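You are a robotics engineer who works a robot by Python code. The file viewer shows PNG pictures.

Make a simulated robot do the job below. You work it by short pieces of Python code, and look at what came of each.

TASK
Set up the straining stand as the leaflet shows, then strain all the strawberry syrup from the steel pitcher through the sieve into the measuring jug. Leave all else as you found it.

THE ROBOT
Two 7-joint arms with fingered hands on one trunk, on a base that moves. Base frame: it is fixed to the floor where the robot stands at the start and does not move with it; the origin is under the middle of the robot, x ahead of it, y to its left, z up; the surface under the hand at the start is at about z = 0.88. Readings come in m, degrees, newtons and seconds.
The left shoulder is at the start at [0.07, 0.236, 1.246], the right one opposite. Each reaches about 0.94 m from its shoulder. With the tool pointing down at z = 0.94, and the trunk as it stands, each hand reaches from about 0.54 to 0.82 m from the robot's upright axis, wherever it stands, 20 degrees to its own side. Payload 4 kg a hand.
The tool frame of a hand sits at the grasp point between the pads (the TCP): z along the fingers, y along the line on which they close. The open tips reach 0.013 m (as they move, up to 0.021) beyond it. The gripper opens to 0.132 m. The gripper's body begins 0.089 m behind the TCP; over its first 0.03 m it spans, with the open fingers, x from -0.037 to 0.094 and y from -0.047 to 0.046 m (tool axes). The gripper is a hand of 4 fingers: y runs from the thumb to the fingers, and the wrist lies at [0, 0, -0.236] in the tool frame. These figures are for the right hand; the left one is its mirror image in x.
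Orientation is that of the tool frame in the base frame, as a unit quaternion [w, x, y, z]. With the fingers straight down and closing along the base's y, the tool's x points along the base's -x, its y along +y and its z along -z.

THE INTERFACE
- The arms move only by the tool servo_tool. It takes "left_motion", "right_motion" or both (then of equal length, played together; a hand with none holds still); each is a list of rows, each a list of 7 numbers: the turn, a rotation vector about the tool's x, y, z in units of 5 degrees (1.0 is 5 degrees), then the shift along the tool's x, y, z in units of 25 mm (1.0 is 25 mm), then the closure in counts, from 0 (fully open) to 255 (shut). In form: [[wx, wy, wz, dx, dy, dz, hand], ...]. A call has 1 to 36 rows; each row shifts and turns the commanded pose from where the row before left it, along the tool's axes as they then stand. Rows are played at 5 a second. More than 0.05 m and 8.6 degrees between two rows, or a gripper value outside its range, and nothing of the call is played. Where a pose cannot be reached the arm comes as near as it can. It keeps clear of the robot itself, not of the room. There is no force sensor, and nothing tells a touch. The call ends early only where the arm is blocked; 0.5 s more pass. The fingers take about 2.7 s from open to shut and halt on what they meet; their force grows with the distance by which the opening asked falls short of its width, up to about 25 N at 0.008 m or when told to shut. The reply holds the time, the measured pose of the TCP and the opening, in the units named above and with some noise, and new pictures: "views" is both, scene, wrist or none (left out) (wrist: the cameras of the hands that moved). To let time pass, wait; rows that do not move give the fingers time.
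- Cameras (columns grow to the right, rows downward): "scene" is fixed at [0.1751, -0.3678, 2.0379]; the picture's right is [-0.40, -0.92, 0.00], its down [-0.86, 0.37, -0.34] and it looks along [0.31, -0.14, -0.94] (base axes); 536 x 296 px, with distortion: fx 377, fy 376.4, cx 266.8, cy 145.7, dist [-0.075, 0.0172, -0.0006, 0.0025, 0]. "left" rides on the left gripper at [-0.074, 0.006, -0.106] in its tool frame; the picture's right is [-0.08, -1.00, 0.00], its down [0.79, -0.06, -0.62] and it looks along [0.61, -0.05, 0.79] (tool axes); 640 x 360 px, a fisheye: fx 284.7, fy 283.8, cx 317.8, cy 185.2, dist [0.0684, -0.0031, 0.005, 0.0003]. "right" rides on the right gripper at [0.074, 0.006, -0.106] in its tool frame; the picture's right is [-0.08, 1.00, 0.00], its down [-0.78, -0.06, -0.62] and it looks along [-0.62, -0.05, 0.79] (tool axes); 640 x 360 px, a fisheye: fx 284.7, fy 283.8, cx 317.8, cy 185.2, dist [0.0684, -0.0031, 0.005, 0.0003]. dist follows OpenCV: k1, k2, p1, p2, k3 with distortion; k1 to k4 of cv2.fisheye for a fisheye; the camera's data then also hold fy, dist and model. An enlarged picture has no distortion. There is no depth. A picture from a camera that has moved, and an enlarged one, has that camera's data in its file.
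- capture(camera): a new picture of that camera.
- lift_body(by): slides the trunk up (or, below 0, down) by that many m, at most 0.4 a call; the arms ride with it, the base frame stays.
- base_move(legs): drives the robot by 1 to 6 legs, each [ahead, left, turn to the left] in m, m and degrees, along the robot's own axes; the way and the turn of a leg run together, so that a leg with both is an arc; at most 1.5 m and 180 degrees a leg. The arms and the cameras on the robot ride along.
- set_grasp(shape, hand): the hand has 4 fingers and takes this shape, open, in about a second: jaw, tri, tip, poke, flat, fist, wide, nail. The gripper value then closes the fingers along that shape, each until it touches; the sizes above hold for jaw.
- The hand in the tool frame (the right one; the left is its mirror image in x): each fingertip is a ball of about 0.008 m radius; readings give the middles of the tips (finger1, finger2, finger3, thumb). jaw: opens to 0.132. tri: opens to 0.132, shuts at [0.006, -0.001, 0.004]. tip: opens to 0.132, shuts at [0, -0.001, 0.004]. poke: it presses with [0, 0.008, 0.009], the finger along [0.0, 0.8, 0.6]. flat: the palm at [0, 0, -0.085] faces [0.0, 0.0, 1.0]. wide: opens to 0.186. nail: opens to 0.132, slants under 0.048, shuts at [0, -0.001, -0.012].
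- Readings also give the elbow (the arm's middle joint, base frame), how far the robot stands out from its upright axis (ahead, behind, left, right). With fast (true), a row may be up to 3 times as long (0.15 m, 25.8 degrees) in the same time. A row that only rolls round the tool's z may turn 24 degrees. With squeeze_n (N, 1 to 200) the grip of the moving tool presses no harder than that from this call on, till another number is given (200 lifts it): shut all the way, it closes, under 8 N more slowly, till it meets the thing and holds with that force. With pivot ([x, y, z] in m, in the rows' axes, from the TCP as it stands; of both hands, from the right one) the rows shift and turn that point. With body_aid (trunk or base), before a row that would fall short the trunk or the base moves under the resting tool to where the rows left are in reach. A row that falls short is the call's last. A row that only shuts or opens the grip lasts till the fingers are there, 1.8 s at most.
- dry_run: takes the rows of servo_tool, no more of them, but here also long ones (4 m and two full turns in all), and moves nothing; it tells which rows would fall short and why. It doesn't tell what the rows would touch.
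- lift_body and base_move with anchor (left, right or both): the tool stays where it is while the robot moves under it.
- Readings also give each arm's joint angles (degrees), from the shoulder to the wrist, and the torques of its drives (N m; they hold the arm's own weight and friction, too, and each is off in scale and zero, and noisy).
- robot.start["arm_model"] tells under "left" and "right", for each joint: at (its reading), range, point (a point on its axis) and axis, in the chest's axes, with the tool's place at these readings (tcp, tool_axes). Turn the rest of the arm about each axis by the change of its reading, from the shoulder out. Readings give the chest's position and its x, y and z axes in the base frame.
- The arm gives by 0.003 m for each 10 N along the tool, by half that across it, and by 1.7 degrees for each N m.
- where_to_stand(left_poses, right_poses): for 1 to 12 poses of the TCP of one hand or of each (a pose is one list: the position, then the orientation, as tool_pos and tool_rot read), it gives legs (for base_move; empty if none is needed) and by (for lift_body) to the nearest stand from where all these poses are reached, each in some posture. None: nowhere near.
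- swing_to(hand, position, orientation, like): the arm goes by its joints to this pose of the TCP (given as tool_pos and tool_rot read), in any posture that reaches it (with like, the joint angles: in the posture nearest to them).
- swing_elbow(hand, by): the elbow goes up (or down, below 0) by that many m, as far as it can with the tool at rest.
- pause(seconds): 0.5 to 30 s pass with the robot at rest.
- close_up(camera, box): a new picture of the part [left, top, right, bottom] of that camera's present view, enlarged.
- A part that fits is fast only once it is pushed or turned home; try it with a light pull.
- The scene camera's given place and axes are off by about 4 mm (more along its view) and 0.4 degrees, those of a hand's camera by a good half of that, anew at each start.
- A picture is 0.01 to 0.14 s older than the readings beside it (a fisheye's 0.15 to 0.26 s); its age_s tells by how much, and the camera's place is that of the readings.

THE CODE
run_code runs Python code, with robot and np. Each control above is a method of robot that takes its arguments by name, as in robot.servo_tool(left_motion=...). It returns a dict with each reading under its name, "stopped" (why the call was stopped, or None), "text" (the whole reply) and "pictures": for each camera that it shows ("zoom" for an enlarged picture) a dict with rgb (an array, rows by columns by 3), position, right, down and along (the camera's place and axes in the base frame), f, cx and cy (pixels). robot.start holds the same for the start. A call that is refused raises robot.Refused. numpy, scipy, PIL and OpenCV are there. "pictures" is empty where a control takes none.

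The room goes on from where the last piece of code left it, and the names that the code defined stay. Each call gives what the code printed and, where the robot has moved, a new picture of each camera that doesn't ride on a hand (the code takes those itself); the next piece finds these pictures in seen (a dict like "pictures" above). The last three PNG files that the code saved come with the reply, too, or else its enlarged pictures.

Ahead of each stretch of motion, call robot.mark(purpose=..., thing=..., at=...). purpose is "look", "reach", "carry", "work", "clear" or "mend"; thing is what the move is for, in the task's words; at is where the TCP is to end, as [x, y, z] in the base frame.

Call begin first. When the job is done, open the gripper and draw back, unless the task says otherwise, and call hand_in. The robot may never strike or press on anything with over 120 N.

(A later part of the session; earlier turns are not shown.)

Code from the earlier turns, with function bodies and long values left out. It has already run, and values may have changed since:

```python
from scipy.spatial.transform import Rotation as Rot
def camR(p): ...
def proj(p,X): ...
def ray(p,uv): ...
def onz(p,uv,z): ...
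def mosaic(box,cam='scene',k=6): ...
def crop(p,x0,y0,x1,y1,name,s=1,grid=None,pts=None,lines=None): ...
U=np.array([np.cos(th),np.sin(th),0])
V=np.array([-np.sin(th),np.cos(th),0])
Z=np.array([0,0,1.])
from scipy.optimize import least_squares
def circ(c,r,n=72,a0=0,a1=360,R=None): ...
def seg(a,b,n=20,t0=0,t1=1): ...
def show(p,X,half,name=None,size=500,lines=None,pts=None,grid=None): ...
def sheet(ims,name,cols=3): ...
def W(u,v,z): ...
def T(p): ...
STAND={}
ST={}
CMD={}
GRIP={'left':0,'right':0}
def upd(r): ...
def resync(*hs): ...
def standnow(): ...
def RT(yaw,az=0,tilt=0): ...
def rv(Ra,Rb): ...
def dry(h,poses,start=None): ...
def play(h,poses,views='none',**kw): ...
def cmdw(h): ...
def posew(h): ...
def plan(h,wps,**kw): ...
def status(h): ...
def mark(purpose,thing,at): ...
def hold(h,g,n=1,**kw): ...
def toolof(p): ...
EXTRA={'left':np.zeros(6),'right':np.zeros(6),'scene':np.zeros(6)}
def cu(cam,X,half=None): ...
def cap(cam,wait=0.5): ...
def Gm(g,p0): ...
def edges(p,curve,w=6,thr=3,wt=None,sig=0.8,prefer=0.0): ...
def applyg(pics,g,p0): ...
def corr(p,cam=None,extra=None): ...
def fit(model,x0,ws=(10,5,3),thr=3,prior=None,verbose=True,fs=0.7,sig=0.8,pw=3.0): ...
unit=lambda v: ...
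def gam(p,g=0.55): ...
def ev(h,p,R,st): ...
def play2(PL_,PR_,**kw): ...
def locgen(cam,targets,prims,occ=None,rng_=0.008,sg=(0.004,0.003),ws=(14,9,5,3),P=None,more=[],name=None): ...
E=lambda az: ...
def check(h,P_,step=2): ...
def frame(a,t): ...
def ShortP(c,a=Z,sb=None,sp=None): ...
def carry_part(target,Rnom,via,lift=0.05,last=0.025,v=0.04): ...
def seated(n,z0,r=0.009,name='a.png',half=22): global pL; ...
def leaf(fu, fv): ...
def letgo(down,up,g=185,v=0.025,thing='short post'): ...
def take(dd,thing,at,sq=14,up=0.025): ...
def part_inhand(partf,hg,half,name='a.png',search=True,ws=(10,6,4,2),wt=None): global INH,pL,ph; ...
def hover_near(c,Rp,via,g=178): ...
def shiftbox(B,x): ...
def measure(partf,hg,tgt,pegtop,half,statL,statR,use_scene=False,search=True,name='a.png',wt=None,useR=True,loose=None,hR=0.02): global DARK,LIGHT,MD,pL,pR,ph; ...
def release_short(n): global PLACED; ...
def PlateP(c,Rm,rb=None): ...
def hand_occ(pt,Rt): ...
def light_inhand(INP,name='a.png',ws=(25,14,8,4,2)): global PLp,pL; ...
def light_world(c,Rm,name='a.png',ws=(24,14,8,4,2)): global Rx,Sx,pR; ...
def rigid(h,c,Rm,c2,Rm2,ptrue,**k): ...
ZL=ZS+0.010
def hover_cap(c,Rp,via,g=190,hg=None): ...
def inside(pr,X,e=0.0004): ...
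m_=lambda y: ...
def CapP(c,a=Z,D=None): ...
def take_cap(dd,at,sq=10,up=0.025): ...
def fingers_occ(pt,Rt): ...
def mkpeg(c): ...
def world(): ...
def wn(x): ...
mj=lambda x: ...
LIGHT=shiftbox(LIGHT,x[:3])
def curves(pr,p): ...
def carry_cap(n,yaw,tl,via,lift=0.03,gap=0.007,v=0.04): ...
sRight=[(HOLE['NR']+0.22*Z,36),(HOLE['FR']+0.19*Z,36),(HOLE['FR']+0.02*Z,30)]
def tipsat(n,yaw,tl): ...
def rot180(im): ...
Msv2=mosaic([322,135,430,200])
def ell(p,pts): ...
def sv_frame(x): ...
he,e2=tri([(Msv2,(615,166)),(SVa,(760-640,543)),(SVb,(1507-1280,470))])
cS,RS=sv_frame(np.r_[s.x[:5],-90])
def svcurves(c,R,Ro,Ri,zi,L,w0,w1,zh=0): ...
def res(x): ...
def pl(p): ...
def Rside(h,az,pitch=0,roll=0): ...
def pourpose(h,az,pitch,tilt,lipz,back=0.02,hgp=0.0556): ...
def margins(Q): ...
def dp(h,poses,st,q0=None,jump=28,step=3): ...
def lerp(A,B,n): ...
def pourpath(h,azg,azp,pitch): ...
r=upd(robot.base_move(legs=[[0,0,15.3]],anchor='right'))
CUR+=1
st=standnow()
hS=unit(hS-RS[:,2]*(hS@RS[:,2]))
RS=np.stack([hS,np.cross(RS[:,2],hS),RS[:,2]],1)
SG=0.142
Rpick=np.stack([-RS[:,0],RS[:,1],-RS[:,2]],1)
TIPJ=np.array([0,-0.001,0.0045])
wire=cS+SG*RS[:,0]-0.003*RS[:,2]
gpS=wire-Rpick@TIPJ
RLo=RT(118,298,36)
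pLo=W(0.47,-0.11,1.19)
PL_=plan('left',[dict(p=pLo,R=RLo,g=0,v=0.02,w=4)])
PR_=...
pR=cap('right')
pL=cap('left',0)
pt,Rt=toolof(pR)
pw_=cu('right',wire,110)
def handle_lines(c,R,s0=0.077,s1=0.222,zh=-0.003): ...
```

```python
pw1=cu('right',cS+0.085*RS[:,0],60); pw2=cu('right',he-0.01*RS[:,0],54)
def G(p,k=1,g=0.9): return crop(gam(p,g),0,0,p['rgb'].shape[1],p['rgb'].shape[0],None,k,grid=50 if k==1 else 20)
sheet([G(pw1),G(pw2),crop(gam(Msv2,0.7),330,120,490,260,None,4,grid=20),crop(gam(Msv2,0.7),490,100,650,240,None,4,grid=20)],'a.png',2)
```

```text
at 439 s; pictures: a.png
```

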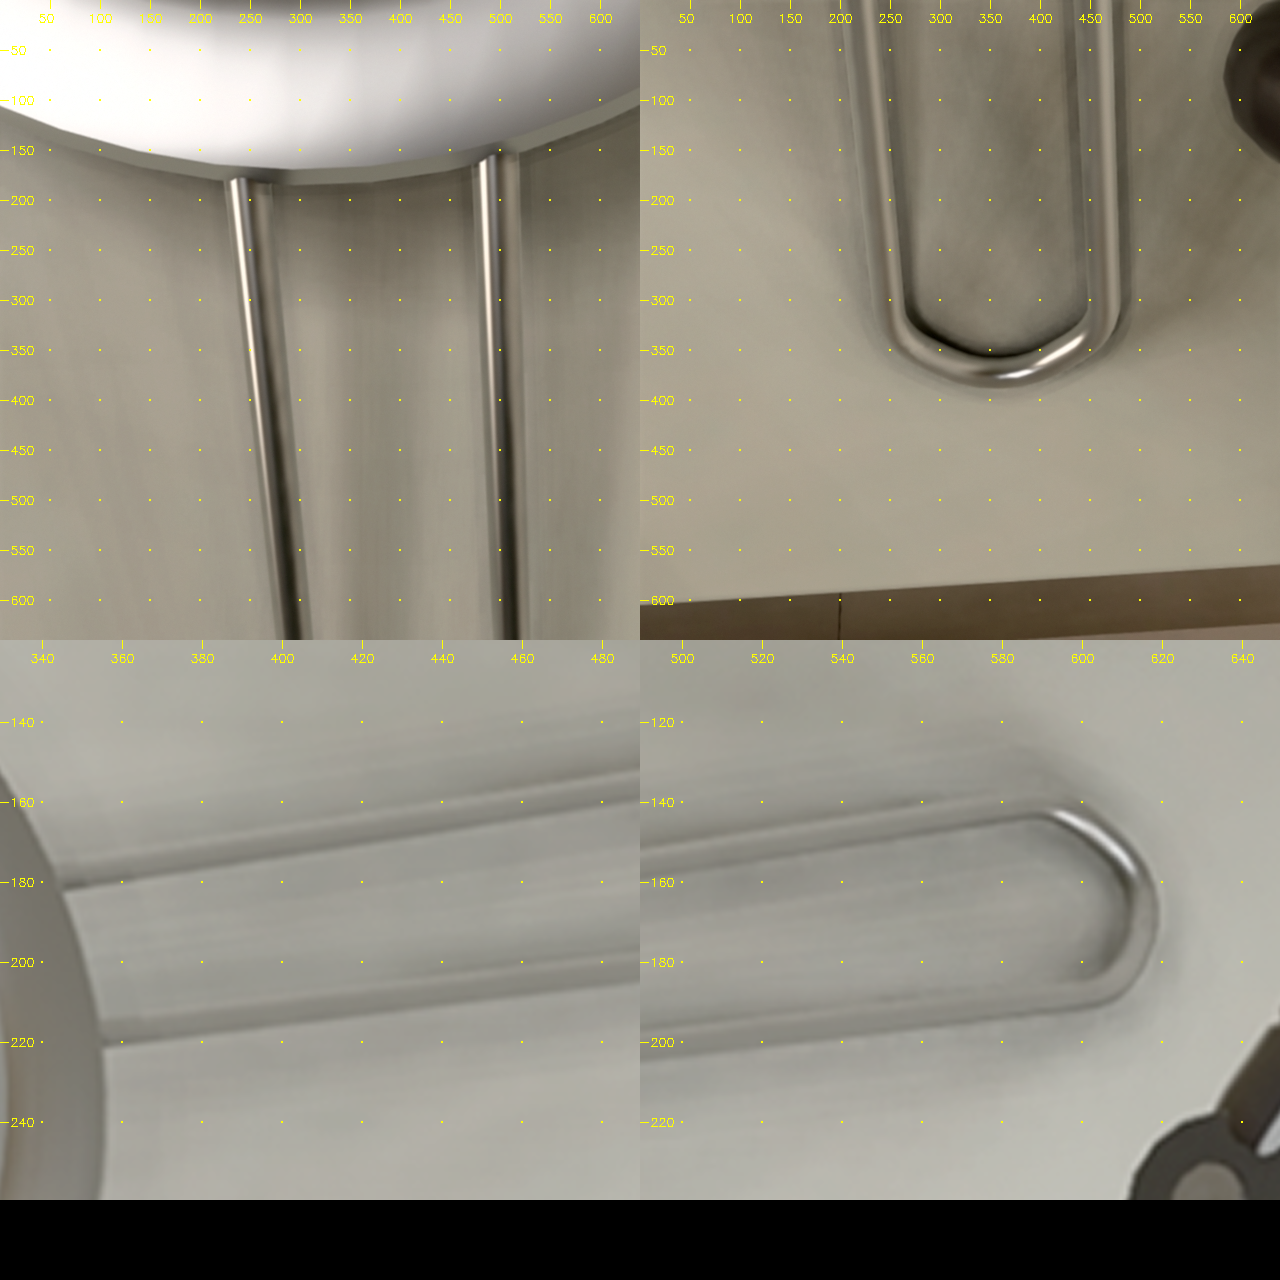

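```python
def raydist(p,uv,X,g=None):
    d=ray(p,uv)[0]; o=p['position']; Xg=X if g is None else Gm(g,o)(X[None])[0]
    return (proj(p,Xg)[0]-np.array(uv,float))/p['f']*np.linalg.norm(X-o)*1000
def linedist(p,uv,A,B,g=None):
    o=p['position']; Q=np.array([A,B]); Q=Q if g is None else Gm(g,o)(Q); n=unit(np.cross(Q[0]-o,Q[1]-o)); return ray(p,uv)[0]@n*np.linalg.norm((A+B)/2-o)*1000
def hmodel(x):
    O=x[:3]; R=RS@Rot.from_rotvec(x[3:6]).as_matrix(); P=lambda s,y:O+R@np.array([s,y,0.]); return P,R
def res(x):
    P,R=hmodel(x); w0,w1,Lh=x[6:9]; g=x[9:15]; far=(P(0,w0),P(0.15,w1)); near=(P(0,-w0),P(0.15,-w1)); ap=P(Lh,0); o=[]
    o+=list(raydist(pw1,(249,179),near[0],g)/0.3)+list(raydist(pw1,(497,157),far[0],g)/0.3)+list(raydist(pw2,(358,371),ap,g)/0.3)
    o+=[linedist(p,uv,*L,g)/0.15 for p,uv,L in ((pw1,(290,640),near),(pw1,(510,640),far),(pw2,(228,0),near),(pw2,(256,310),near),(pw2,(462,0),far),(pw2,(464,310),far))]
    o+=list(raydist(Msv2,(344,179),far[0])/0.6)+list(raydist(Msv2,(354.5,218),near[0])/0.6)+list(raydist(Msv2,(616,166),ap)/0.4)
    o+=[linedist(Msv2,uv,*L)/0.25 for uv,L in (((490,155),far),((585,141.5),far),((490,201.5),near),((597,188.5),near))]
    o+=[(ap[2]-0.8817)/0.001,(x[2]-0.916)/0.0012,x[3]/0.02]+list(g[:3]/[0.005,0.005,0.002])+list(g[3:]/0.005)
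    return np.array(o)
print(T(RS[:,1]))
s=least_squares(res,np.r_[cS+0.073*RS[:,0],0,0,0,0.01,0.013,0.16,np.zeros(6)],x_scale=1e-3); x=s.x; print(res(x).round(1)); print(T(x[:3]).round(4),np.degrees(x[3:6]).round(2),x[6:9].round(4),(T(x[9:12])*1000).round(1),np.degrees(x[12:]).round(2))
Ph,Rh_=hmodel(x); gH=x[9:15]; Gh=Gm(gH,pw1['position'])
pt,Rt=toolof(pR); inT=lambda X:(Gh(X[None])[0]-pt)@Rt
for s_ in (0.046,0.069,0.092): w_=x[6]+(x[7]-x[6])*s_/0.15; print(s_,(inT(Ph(s_,w_))*1000).round(1),(inT(Ph(s_,-w_))*1000).round(1))
cov=np.linalg.inv(s.jac.T@s.jac); print(np.sqrt(np.diag(cov)).round(4))
print(T(pt),T(posew('right')[0]),T(cmdw('right')[0]))
```

```text
[ 0.9997 -0.0009  0.0239]
[-1.7  0.7 -0.6 -0.4  3.3 -0.4  2.7  2.7 -3.5  0.1 -4.6  1.6 -0.6 -1.1  0.  -0.9 -0.6 -5.3 -2.2 -1.   0.  -1.4 -0.2  0.6  0.8  0.7 -0.3 -0.1 -0.3
 -0.4  1. ]
[ 0.523  -0.7241  0.9168] [ 0.94  1.32 -0.11] [0.0106 0.0132 0.1624] [ 3.5 -0.6 -0.3] [-0.08 -0.11  0.29]
0.046 [19.7 14.8 35.3] [19.7 -8.1 35.7]
0.069 [-3.3 15.2 35.7] [-3.3 -8.4 36.1]
0.092 [-26.3  15.7  36.2] [-26.3  -8.8  36.6]
[0.0003 0.0006 0.0011 0.0178 0.0078 0.0027 0.0001 0.0001 0.001  0.0008 0.001  0.001  0.0046 0.0049 0.003 ]
[ 0.5229 -0.796   0.9373] [ 0.5226 -0.7983  0.9362] [ 0.5223 -0.798   0.9357]
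at 439 s; pictures: none, as the robot has not moved
```

```python
p,R=cmdw('right'); dR=Rot.from_rotvec([0,np.radians(0.8),0]).as_matrix()
play('right',plan('right',[dict(p=p+R@np.array([-0.003,0.0042,0.012]),R=R@dR,v=0.012,b=0.005),dict(p=p+R@np.array([-0.003,0.0042,0.0313]),v=0.01,g=178)]))
print(ST['right_fingertips'])
pR=cap('right'); pt,Rt=toolof(pR)
pw1=cu('right',cS+0.085*RS[:,0],60); pw2=cu('right',he-0.01*RS[:,0],54); pw_=cu('right',pt,110)
sheet([G(pw1),G(pw2),G(pw_)],'a.png',2)
```

```text
right t=440.1 T [ 0.5296 -0.7932  0.9055] err mm [2.3 1.7 1. ] deg [-0.11 -0.14  0.06] open 0.0398 q [76.7, 66.4, -120.0, 74.3, -42.7, 16.2, 107.3] chest z 1.4533 stopped None
[[0.0228, 0.0286, 0.0058], [-0.0008, 0.0283, 0.0048], [-0.0229, 0.0284, 0.0052], [0.0004, -0.0294, 0.0031]]
at 440 s; pictures: scene, a.png
```

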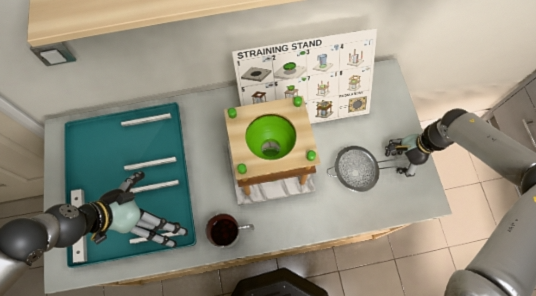

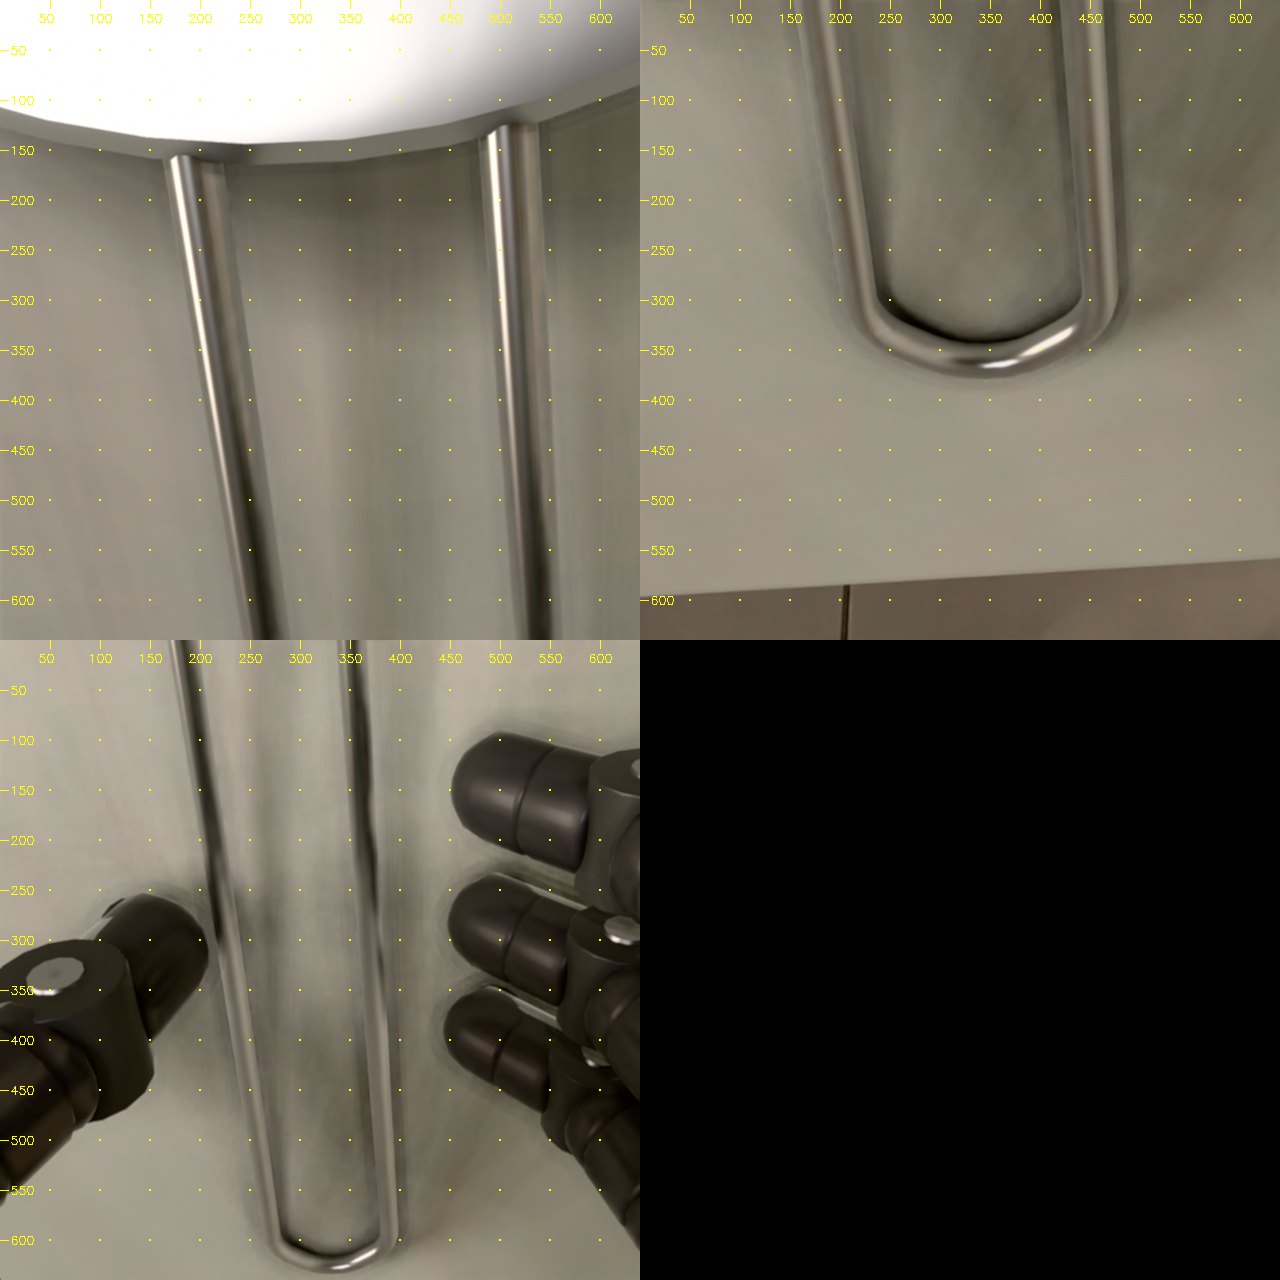

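```python
xH=x.copy()
def res2(g):
    P,R=hmodel(xH); w0,w1,Lh=xH[6:9]; far=(P(0,w0),P(0.15,w1)); near=(P(0,-w0),P(0.15,-w1)); ap=P(Lh,0); o=[]
    o+=list(raydist(pw1,(194,156),near[0],g)/0.3)+list(raydist(pw1,(510,126),far[0],g)/0.3)+list(raydist(pw2,(345,360),ap,g)/0.3)
    o+=[linedist(p,uv,*L,g)/0.3 for p,uv,L in ((pw1,(266,640),near),(pw1,(537,640),far),(pw2,(182,0),near),(pw2,(227,295),near),(pw2,(450,0),far),(pw2,(459,295),far))]
    return np.r_[o,(g[:3]-gH[:3])/0.005,(g[3:]-gH[3:])/0.004]
s=least_squares(res2,gH,x_scale=1e-3); print(res2(s.x).round(1),(T(s.x[:3])*1000).round(1),np.degrees(s.x[3:]).round(2))
Gh=Gm(s.x,pw1['position']); inT=lambda X:(Gh(X[None])[0]-pt)@Rt
for s_ in (0.046,0.069,0.092): w_=xH[6]+(xH[7]-xH[6])*s_/0.15; print(s_,(inT(Ph(s_,w_))*1000).round(1),(inT(Ph(s_,-w_))*1000).round(1))
tips=np.array(ST['right_fingertips'])
sheet([crop(gam(pw_,0.9),0,0,640,640,None,1,lines=[Gh(seg(Ph(0,k*xH[6]),Ph(0.15,k*xH[7]))) for k in (1,-1)]+[circ(pt+Rt@t,0.008,R=camR(pw_).T) for t in tips])],'a.png')
```

```text
[-1.   0.3  0.4 -0.   1.6 -0.6 -0.1  1.7 -1.  -0.7 -2.   0.4 -0.4  0.2 -0.3 -0.6  0.2 -0.7] [ 1.2 -0.1 -2. ] [-0.22 -0.05  0.14]
0.046 [23.3  8.4  5.2] [ 23.3 -14.4   5.6]
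0.069 [0.3 8.8 5.4] [  0.3 -14.9   5.8]
0.092 [-22.7   9.1   5.6] [-22.7 -15.3   6. ]
at 440 s; pictures: a.png
```

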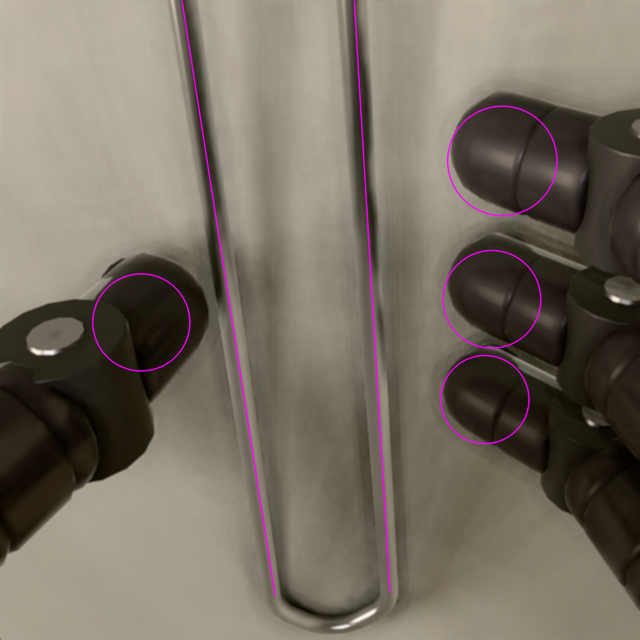

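```python
sLo=[(W(0.517,-0.31,1.13),55),(W(0.517,-0.48,1.10),55),(W(0.50,-0.40,0.92),60),(W(0.667,-0.31,1.13),55)]
pL,picsL,exL,gL,ims=locgen('left',sLo,world(),rng_=0.008,more=[(Ph(0.069,0),53)])
pq=exL[0]
Gi=lambda X:X-(Gh(X[None])[0]-X)   # right-camera frame -> world
tw=[Gi(pt+Rt@t) for t in tips]
im=show(gam(pq,0.9),Ph(0.03,0),110,size=880,lines=[circ(cS,0.073,R=RS)]+[seg(Ph(0,k*xH[6]),Ph(0.15,k*xH[7])) for k in (1,-1)]+[circ(t,0.008,R=camR(pq).T) for t in tw])
im0=show(gam(pq,0.9),Ph(0.03,0),110,size=880)
sheet([im0,im],'a.png',2); sheet(ims,'b.png',4)
```

```text
fit n=2511/2643 med=0.57 in=0.66 [-0.0001  0.0011  0.0008  0.0012 -0.0023  0.0002]
  left camera shift [ 0.4 -1.1 -0.8] [-0.09  0.12 -0.01]
at 440 s; pictures: a.png, b.png
```

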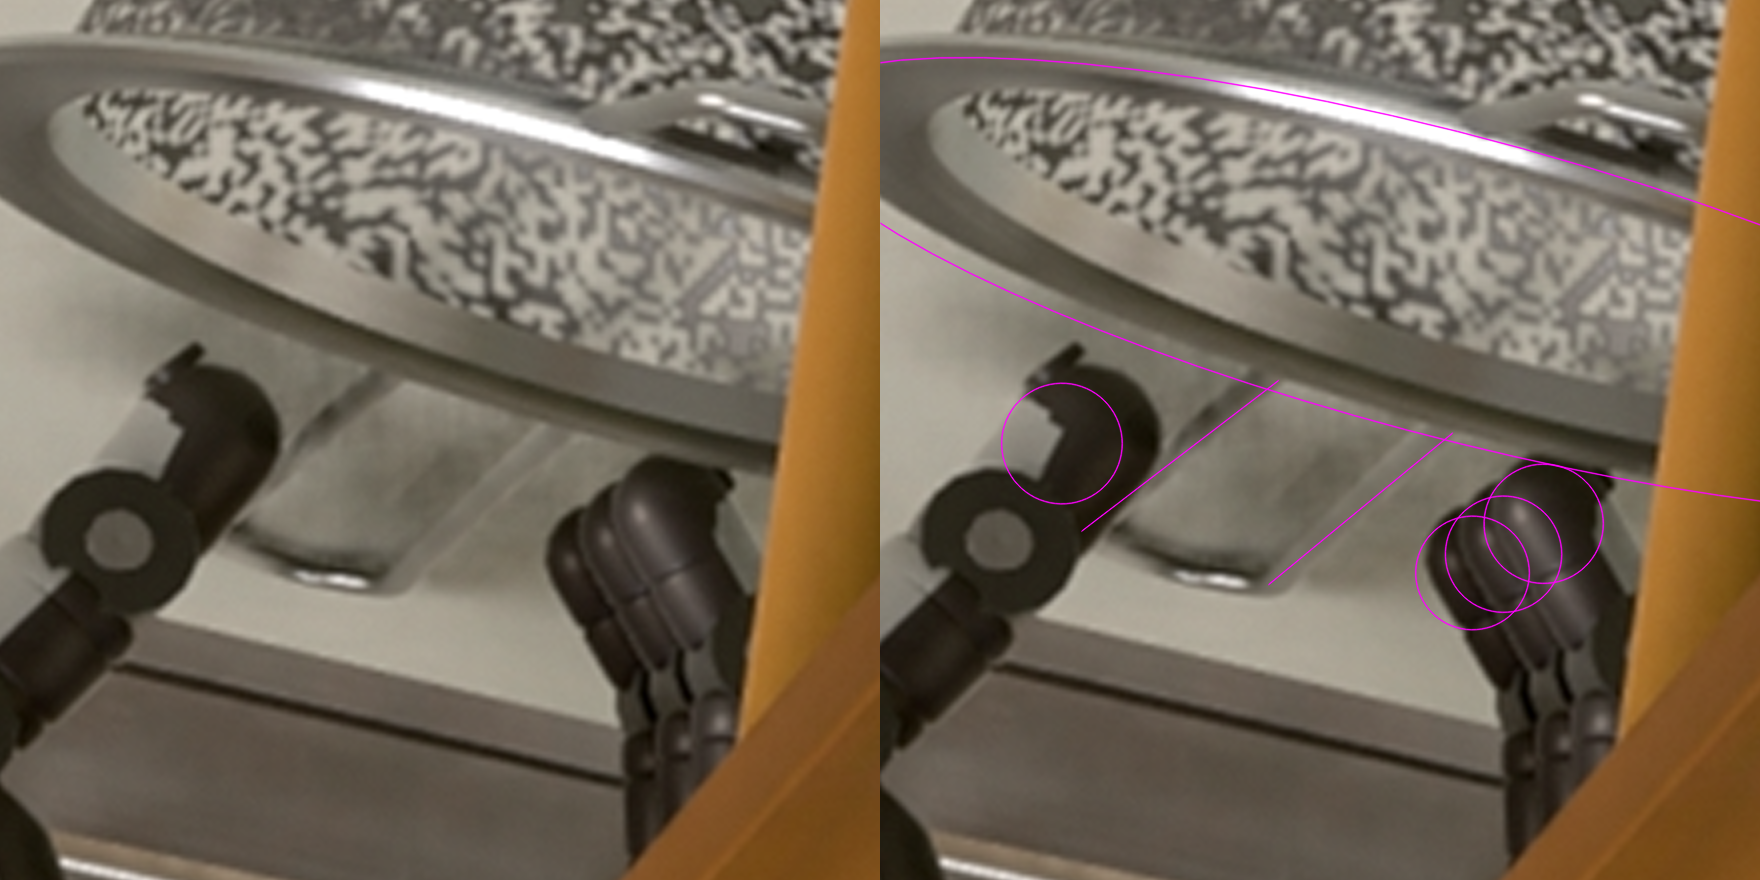

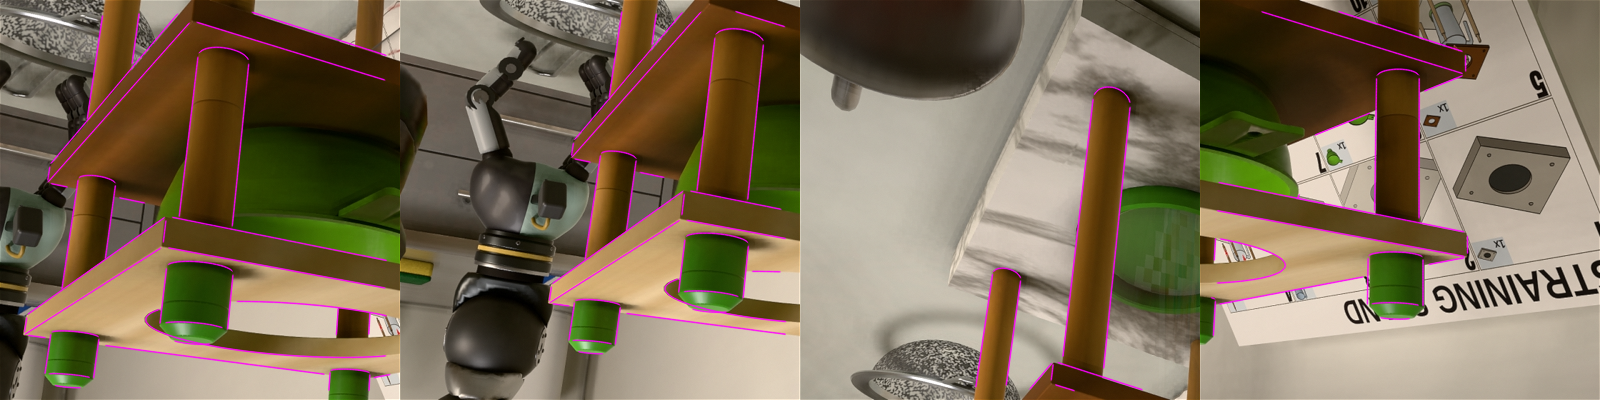

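```python
p,R=CMD['right']; p1=p+R@np.array([0,-0.0035,0.001])
play('right',[(p+(p1-p)*0.6,R,182),(p1,R,190),(p1,R,205),(p1,R,255)],squeeze_n=18); hold('right',255,2)
print(ST['right_fingertips'])
pR=cap('right'); pt,Rt=toolof(pR); pw_=cu('right',pt,110)
pL,picsL,exL,gL,ims=locgen('left',sLo,world(),rng_=0.004,more=[(Ph(0.069,0),53)]); pq=exL[0]
sheet([crop(gam(pw_,0.9),0,0,640,640,None,1),show(gam(pq,0.9),Ph(0.03,0),110,size=640)],'a.png',2)
```

```text
right t=442.1 T [ 0.524  -0.7948  0.9045] err mm [ 0.2 -0.2  1. ] deg [ 0.05 -0.14  0.22] open 0.0261 q [76.5, 66.9, -120.0, 74.8, -42.5, 15.9, 107.2] chest z 1.4533 stopped None
right t=442.6 T [ 0.524  -0.7948  0.9046] err mm [ 0.2 -0.2  1.1] deg [ 0.05 -0.14  0.22] open 0.0253 q [76.5, 66.9, -120.0, 74.8, -42.5, 15.9, 107.2] chest z 1.4533 stopped None
[[0.0228, 0.0192, 0.0052], [0.0004, 0.0207, 0.0051], [-0.0231, 0.0205, 0.0045], [-0.0001, -0.0188, 0.0014]]
  fit n=2492/2643 med=0.59 in=0.67 [-0.0002  0.0006  0.0008  0.0015 -0.0025 -0.0001]
  left camera shift [ 0.4 -0.5 -0.8] [-0.11  0.12  0.  ]
at 443 s; pictures: scene, a.png
```

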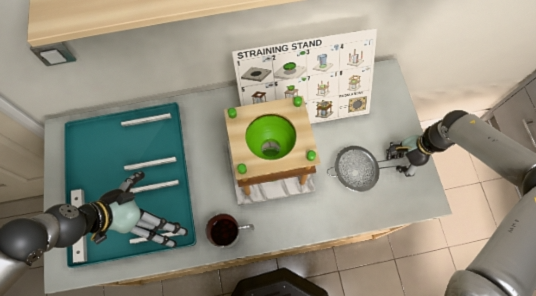

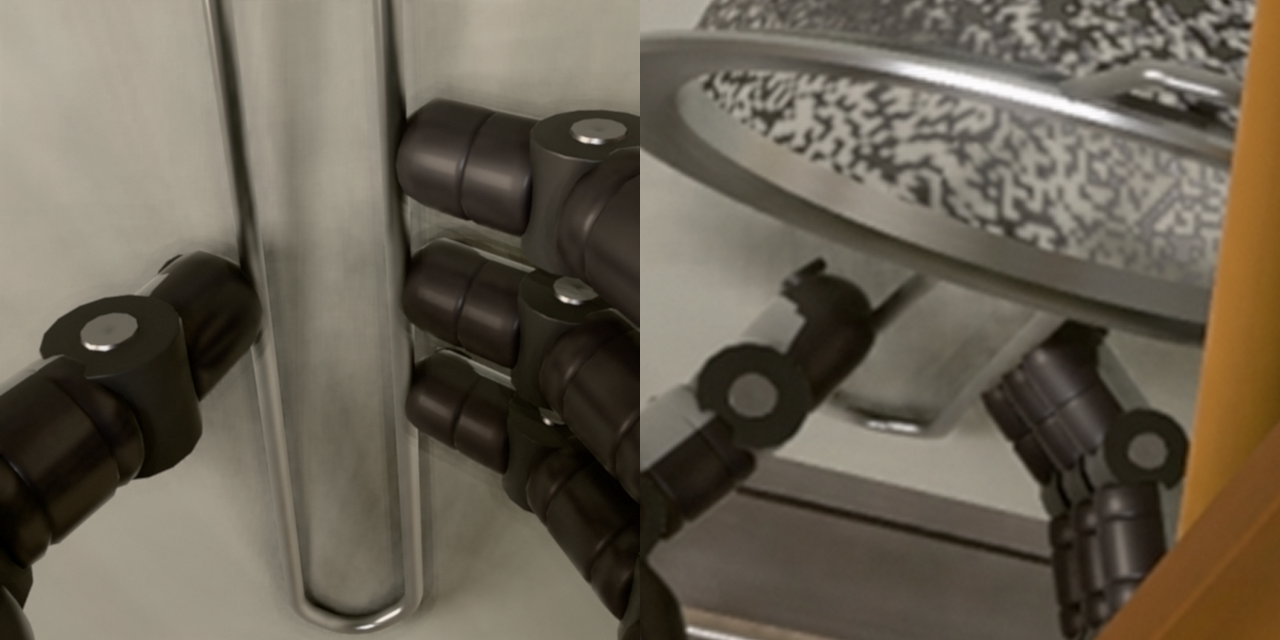

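```python
mark('carry','sieve',W(0.5924,-0.253,1.16))
play('right',plan('right',[dict(d=0.012*Z,v=0.005,b=0.004),dict(d=0.025*Z,v=0.01,R=Rot.from_rotvec(np.radians(-4)*U).as_matrix()@cmdw('right')[1])]))
print(ST['right_fingertips'], np.degrees(np.arcsin(cmdw('right')[1][2,0])))
pR=cap('right'); pt,Rt=toolof(pR); pw_=cu('right',pt,110)
pL,picsL,exL,gL,ims=locgen('left',sLo,world(),rng_=0.004,more=[(cS+0.03*Z-0.03*V,53)]); pq=exL[0]
Ms3=mosaic([322,135,430,200]); Ms3['extra']=np.zeros(6); corr(Ms3,'scene')
sheet([crop(gam(pw_,0.9),0,0,640,640,None,1),crop(gam(pq,0.9),0,0,640,640,None,1),Ms3['rgb']],'a.png',2)
```

```text
right t=444.5 T [ 0.5253 -0.7929  0.9409] err mm [1.5 1.8 0.4] deg [-0.02 -0.24  0.04] open 0.0 q [81.9, 70.3, -118.6, 82.0, -49.6, 9.0, 108.4] chest z 1.4533 stopped None
[[0.0227, 0.006, 0.0059], [-0.0002, 0.0071, 0.0055], [-0.0226, 0.0051, 0.0059], [0.0004, -0.0082, 0.0043]] 8.016730873711582
  fit n=2506/2644 med=0.55 in=0.67 [-0.0003  0.0011  0.0009  0.0013 -0.0025  0.0001]
  left camera shift [ 0.5 -1.  -0.9] [-0.1   0.12 -0.01]
at 452 s; pictures: scene, a.png
```

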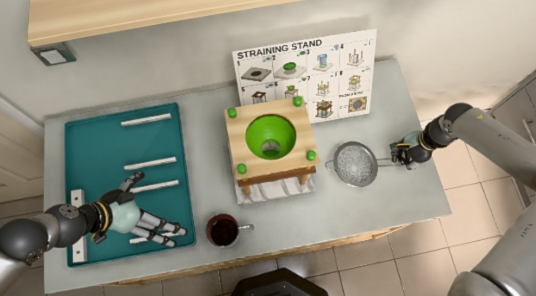

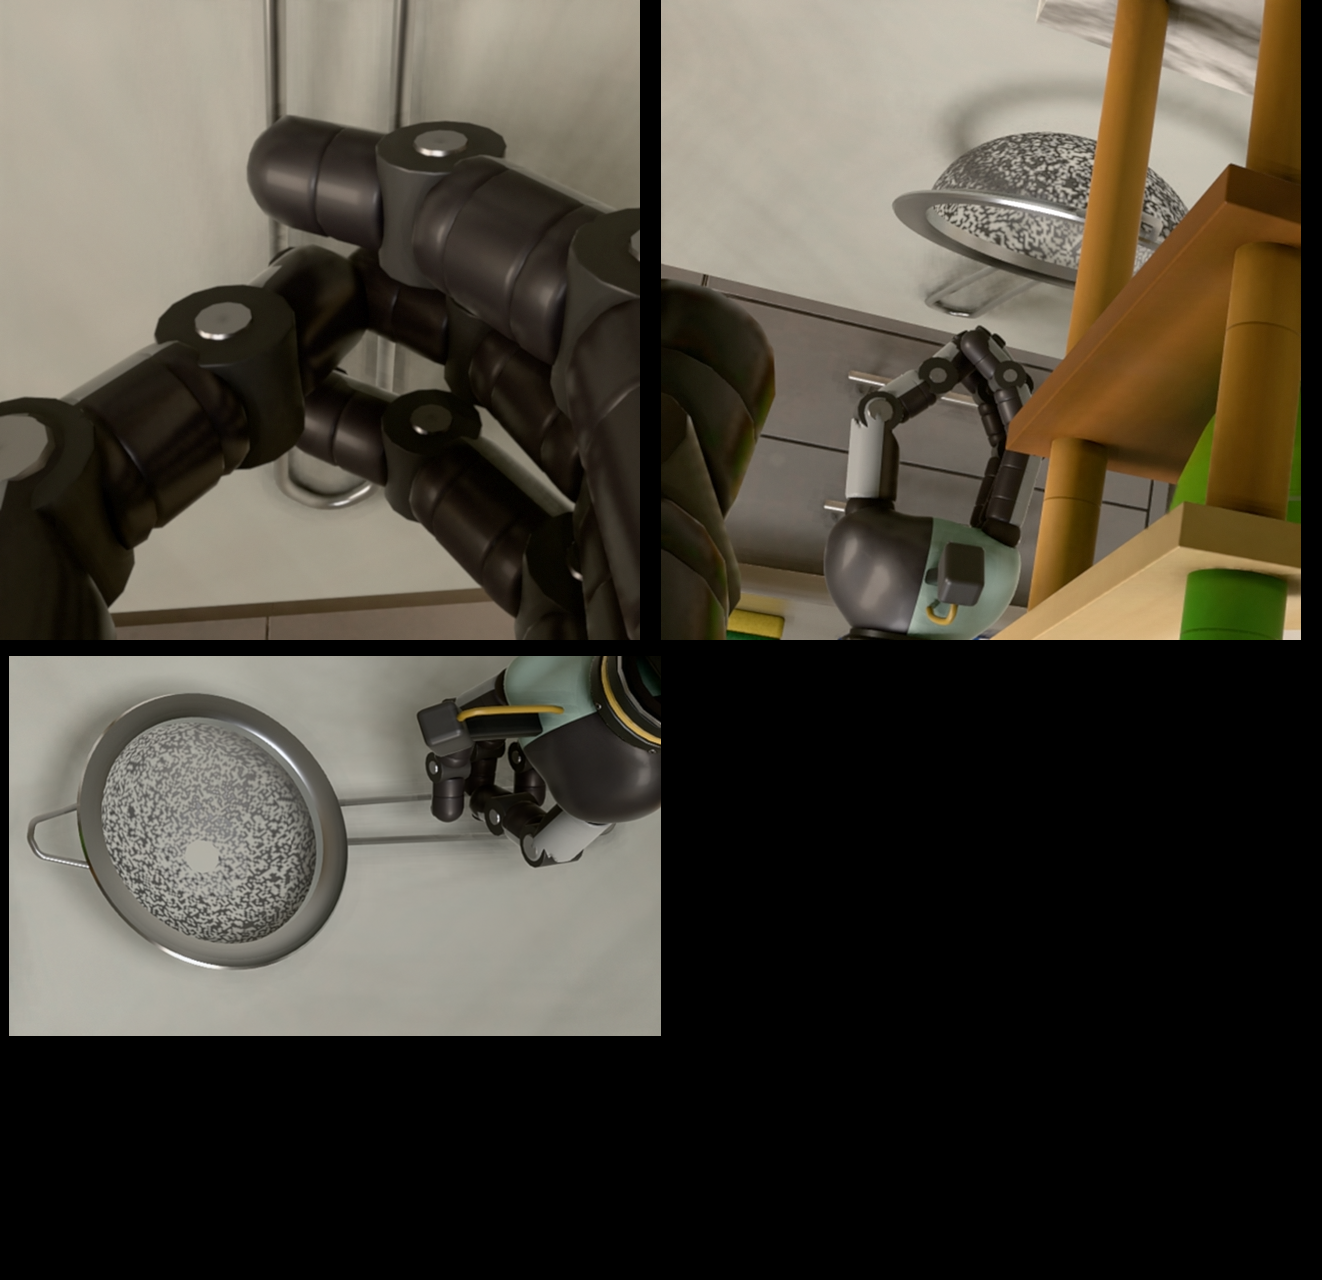

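```python
pq2=cu('left',cS-0.01*Z,53); 
applyg([pq2],gL,pL['position']+gL[:3])
pr2=cu('right',cS+0.06*RS[:,0],100)
sheet([crop(gam(pq2,0.9),200,180,560,420,None,3,grid=20),crop(gam(Ms3,0.8),0,0,661,396,None,1.6,grid=50),G(pr2)],'a.png',2)
```

```text
at 454 s; pictures: none, as the robot has not moved
```

View a.png

```text
The path a.png is not an absolute path, it should start with `/`. Maybe you meant /a.png?
```

```python
import os; print(os.getcwd())
sheet([crop(gam(pq2,0.9),200,180,560,420,None,3,grid=20),crop(gam(Ms3,0.8),0,0,661,396,None,1.6,grid=50),G(pr2)],'c.png',2)
```

```text
/workdir/runs/start0
at 454 s; pictures: none, as the robot has not moved
```

```python
sheet([crop(gam(pq2,0.9),200,180,560,420,None,3,grid=20)],'a.png',1); sheet([crop(gam(Ms3,0.8),0,0,661,396,None,1.6,grid=50),G(pr2)],'b.png',2)
```

```text
at 454 s; pictures: a.png
```

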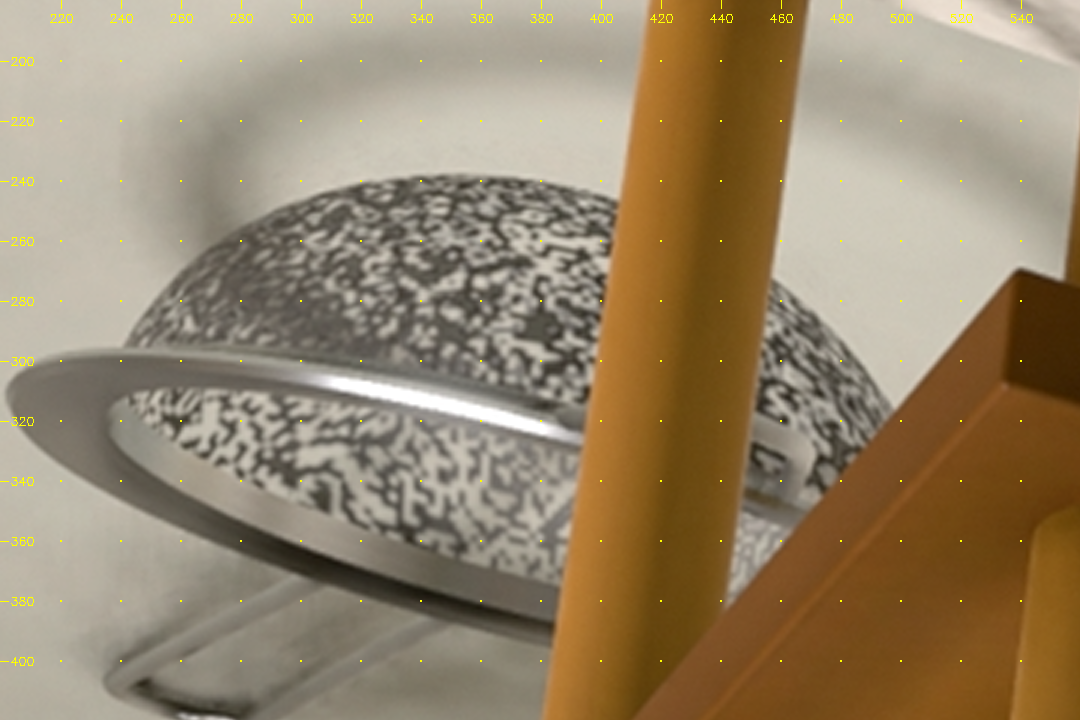

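```python
def svfull(x):
    c,R=sv_frame(x[:6]); return c,R
def sph_res(p,uv,c,r):
    d=ray(p,uv); w=c-p['position']; return np.linalg.norm(w-d*(d@w)[:,None],axis=1)-r
def circ_res(p,uv,c,r,R):
    q=proj(p,circ(c,r,721,R=R)); uv=np.array(uv,float); D=np.linalg.norm(q[None]-uv[:,None],axis=2); k=D.argmin(1); t=np.roll(q,-1,0)[k]-np.roll(q,1,0)[k]; t/=np.linalg.norm(t,axis=1)[:,None]
    e=uv-q[k]; return (e[:,0]*t[:,1]-e[:,1]*t[:,0])/p['f']*np.linalg.norm(c-p['position'])
# scene: automatic edge points on the rim's outline
c0=onz(Ms3,(212,175),0.932); cv0=circ(c0,0.073,60,R=RS)
xs=fit(lambda x:[(Ms3,circ(c0+x[0]*U+x[1]*V,0.0735,90,R=sv_frame(np.r_[c0,x[2],x[3],-90])[1]))],[0,0,-0.02,-0.2],(12,6,3),thr=2)
e_,n_,ok_=edges(Ms3,circ(c0+xs[0]*U+xs[1]*V,0.0735,40,R=sv_frame(np.r_[c0,xs[2],xs[3],-90])[1]),3,2); Eo=e_[ok_]
sil_=[(241,295),(260,273),(280,257),(300,247),(320,241),(350,237.5),(380,240),(403,246),(458,273),(480,294),(497,316)]
top_=[(202,312),(240,349),(280,367),(320,379),(380,394)]; low_=[(240,295.5),(280,295),(320,298.5),(380,309)]
inn_=[(236,322),(260,310),(320,315),(380,325),(260,345),(300,362),(380,385)]
def res(x):
    c,R=sv_frame(np.r_[x[:5],-90]); Ro,Rs,dc,th,Ri=x[5:10]; n=R[:,2]; dl=x[10]*Z
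    o=list(circ_res(Ms3,Eo,c-0.5*th*n,Ro+0.0004,R)/0.001)
    o+=list(sph_res(pq2,sil_,c+dl+dc*n,Rs)/0.0003)+list(circ_res(pq2,top_,c+dl,Ro,R)/0.0003)+list(circ_res(pq2,low_,c+dl-th*n,Ro,R)/0.0003)+list(circ_res(pq2,inn_,c+dl,Ri,R)/0.0005)
    o+=[((c+dc*n)[2]-Rs-0.8805)/0.001,(th-0.002)/0.0007,x[10]/0.002]
    return np.array(o)
s=least_squares(res,np.r_[c0,-0.02,-0.2,0.073,0.063,0.012,0.002,0.059,0],x_scale=1e-3,loss='soft_l1'); x=s.x; print(T(x[:3]).round(4),x[3:].round(4)); print(res(x).round(1))
hk2=onz(Ms3,(32,177),x[2]+0.02); 
cS,RS=sv_frame(np.r_[x[:5],np.degrees(np.arctan2(*(T(x[:3]-hk2)[[1,0]])))]); print('handle az',np.degrees(np.arctan2(*T(RS[:,0])[[1,0]])))
SVP=dict(Ro=x[5],Rs=x[6],dc=x[7],th=x[8],Ri=x[9])
def svl(p,c=None,R=None):
    c=cS if c is None else c; R=RS if R is None else R; cs=c+SVP['dc']*R[:,2]; w=unit(cs-p['position']); f=frame(w,R[:,2]) if False else None
    e1=unit(np.cross(w,R[:,2])); e2=np.cross(w,e1); a=np.radians(np.linspace(0,360,120)); S_=cs+SVP['Rs']*(np.cos(a)[:,None]*e1+np.sin(a)[:,None]*e2); S_=S_[((S_-c)@R[:,2])<-0.002]
    out=[circ(c,SVP['Ro'],90,R=R),circ(c,SVP['Ri'],90,R=R)]+handle_lines(c,R,zh=-0.002)
    if len(S_)>3 and abs(w@R[:,2])<0.6: out.append(S_)
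    return out
sheet([crop(gam(pq2,0.9),200,180,560,420,None,2.5,lines=svl(pq2)),crop(gam(Ms3,0.8),0,0,661,396,None,1.4,lines=svl(Ms3))],'a.png',2)
```

```text
fit n=85/90 med=0.20 in=0.81 [-0.0069  0.0011 -0.0376 -0.2085]
[ 0.5373 -0.6525  0.9328] [ 0.0009 -0.1938  0.0731  0.0656  0.0138  0.0021  0.0592 -0.0024]
[ 0.5  0.4  0.1 -0.1 -0.3 -0.6 -0.9 -0.9 -1.  -0.9 -0.6 -0.4 -0.   0.3  0.7  1.2  1.5  2.   0.2  0.3  0.3  0.1 -0.  -0.3 -0.5  0.7 -1.  -0.9  0.5
  0.6  0.7  0.8  0.8  0.8  0.8  0.6  0.5 -2.1 -0.6  1.3  1.6  1.1  0.  -1.4 -2.6 -0.2  0.   1.5 -2.  -0.7 -1.9 -0.  -0.1  2.   0.7 -0.8 -2.4 -0.8
 -1.7  1.4  0.4  2.1  3.   2.6  0.2  0.1 -1.2]
handle az -100.80250671707982
at 454 s; pictures: a.png
```

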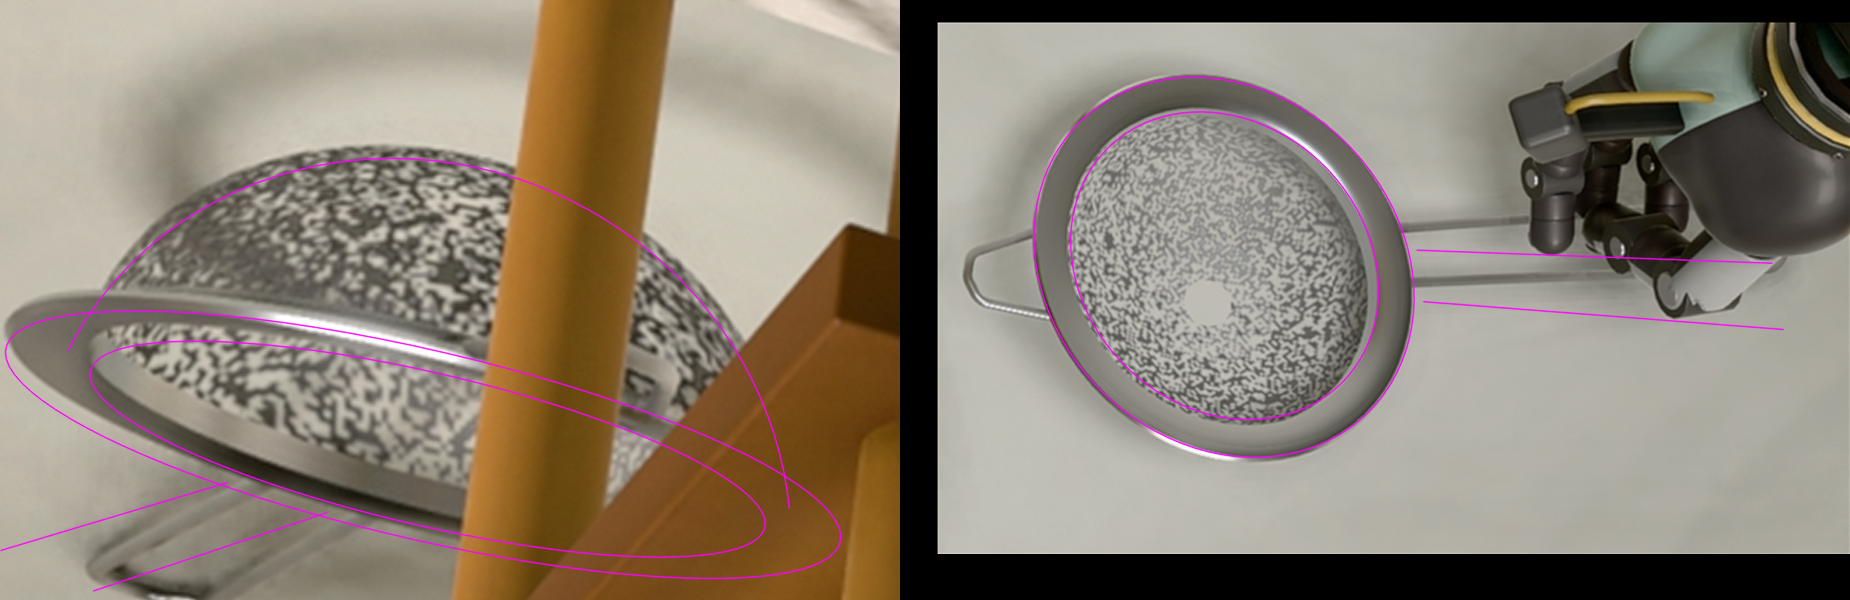

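```python
hk2=onz(Ms3,(31,197),x[2]+0.019); wr=[onz(Ms3,uv,0.9115) for uv in ((380,159.5),(380,198.5))]
print([np.degrees(np.arctan2(*T(d)[[1,0]])).round(1) for d in (cS-hk2,(wr[0]+wr[1])/2-cS,(wr[0]+wr[1])/2-hk2)])
azh=np.degrees(np.arctan2(*T((wr[0]+wr[1])/2-hk2)[[1,0]])); xSV=x.copy(); cS,RS=sv_frame(np.r_[x[:5],azh])
def wallpinch(c,R,phi,lean,depth=0.0115,r=0.0598):
    """phi: angle from the handle, anticlockwise; gives TCP pose with the thumb inside"""
    n=R[:,2]; o=np.cos(np.radians(phi))*R[:,0]+np.sin(np.radians(phi))*R[:,1]; l=np.radians(lean)
    y=np.cos(l)*o-np.sin(l)*n; z=-np.cos(l)*n-np.sin(l)*o; Rt=np.stack([np.cross(y,z),y,z],1)
    return c+r*o-depth*n-Rt@np.array([0,0.0,0.004]),Rt
st=standnow(); cT=np.r_[LIGHT['c'][:2],ZL+0.002]
def Rsv(az,pitch=0): 
    return np.stack([E(az),E(az+90),Z],1)
for phi in (90,80,70):
  for lean in (15,20,25):
    g_=wallpinch(cS,RS,phi,lean); q_=wallpinch(cT+0.015*Z,Rsv(90),phi,lean); a_=wallpinch(cT+0.10*Z,Rsv(90),phi,lean)
    print(phi,lean,'pick',ev('right',*g_,st),'above',ev('right',*a_,st),'place',ev('right',*q_,st),T(g_[0]).round(3))
```

```text
[np.float64(-94.4), np.float64(-94.0), np.float64(-94.2)]
90 15 pick 21/199/ 114 above 20/159/   6 place 21/179/   6 [ 0.598 -0.656  0.924]
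90 20 pick  8/213/ 110 above 19/176/  11 place 21/199/  11 [ 0.598 -0.656  0.924]
90 25 pick   --   above 16/193/  14 place 18/207/  14 [ 0.599 -0.656  0.924]
80 15 pick 22/205/ 122 above 22/158/  18 place 21/180/  18 [ 0.596 -0.666  0.922]
80 20 pick  6/219/ 120 above 21/175/  23 place 20/200/  23 [ 0.597 -0.666  0.922]
80 25 pick   --   above 19/191/  27 place 18/214/  29 [ 0.597 -0.666  0.922]
70 15 pick 23/210/ 131 above 22/152/  29 place 19/179/  30 [ 0.593 -0.676  0.92 ]
70 20 pick  8/223/ 129 above 21/170/  33 place 19/199/  35 [ 0.593 -0.676  0.92 ]
70 25 pick   --   above 20/185/  38 place 19/212/  39 [ 0.593 -0.676  0.92 ]
at 454 s; pictures: none, as the robot has not moved
```

```python
PHI,LEAN,DEP=85,21,0.012
gpS,Rpick=wallpinch(cS,RS,PHI,LEAN,DEP); nS=RS[:,2]
P_=plan('right',[dict(p=W(0.545,-0.765,0.985),g=205,b=0.03,v=0.025),dict(p=gpS+0.06*nS,R=Rpick,g=160,b=0.02,v=0.03,w=5),dict(p=gpS+0.036*nS,v=0.015)])
check('right',P_); r=dry('right',P_)
if 'every row' in r['text']:
    mark('mend','sieve',gpS); play('right',P_); print(ST['right_fingertips'])
    pR=cap('right'); pt,Rt=toolof(pR); pw_=cu('right',gpS,130)
    pL,picsL,exL,gL,ims=locgen('left',sLo,world(),rng_=0.004,more=[(cS+0.02*Z+0.03*U,53)]); pq=exL[0]
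    sheet([crop(gam(pR,0.9),0,0,640,360,None,1,lines=svl(pR)),crop(gam(pw_,0.9),0,0,640,640,None,1,lines=svl(pw_)),crop(gam(pq,0.9),0,0,640,640,None,1)],'a.png',3)
```

```text
[(30, 243), (27, 208), (22, 177), (18, 167), (9, 179), (7, 189), (7, 189)]
every row is in reach
right t=458.9 T [ 0.6012 -0.6665  0.9577] err mm [ 3.4  1.  -0.3] deg [ 0.22 -0.04  0.13] open 0.049 q [79.3, 26.5, -133.8, 32.1, -70.7, 53.0, 109.8] chest z 1.4498 stopped None
[[0.023, 0.0315, 0.0052], [0.0001, 0.0323, 0.0045], [-0.0229, 0.0315, 0.005], [-0.0003, -0.0341, 0.0034]]
  fit n=2519/2647 med=0.60 in=0.66 [ 0.0017  0.0012 -0.0003  0.0007 -0.0017  0.0003]
  left camera shift [-1.4 -1.6  0.3] [-0.06  0.08 -0.02]
at 459 s; pictures: scene, a.png
```

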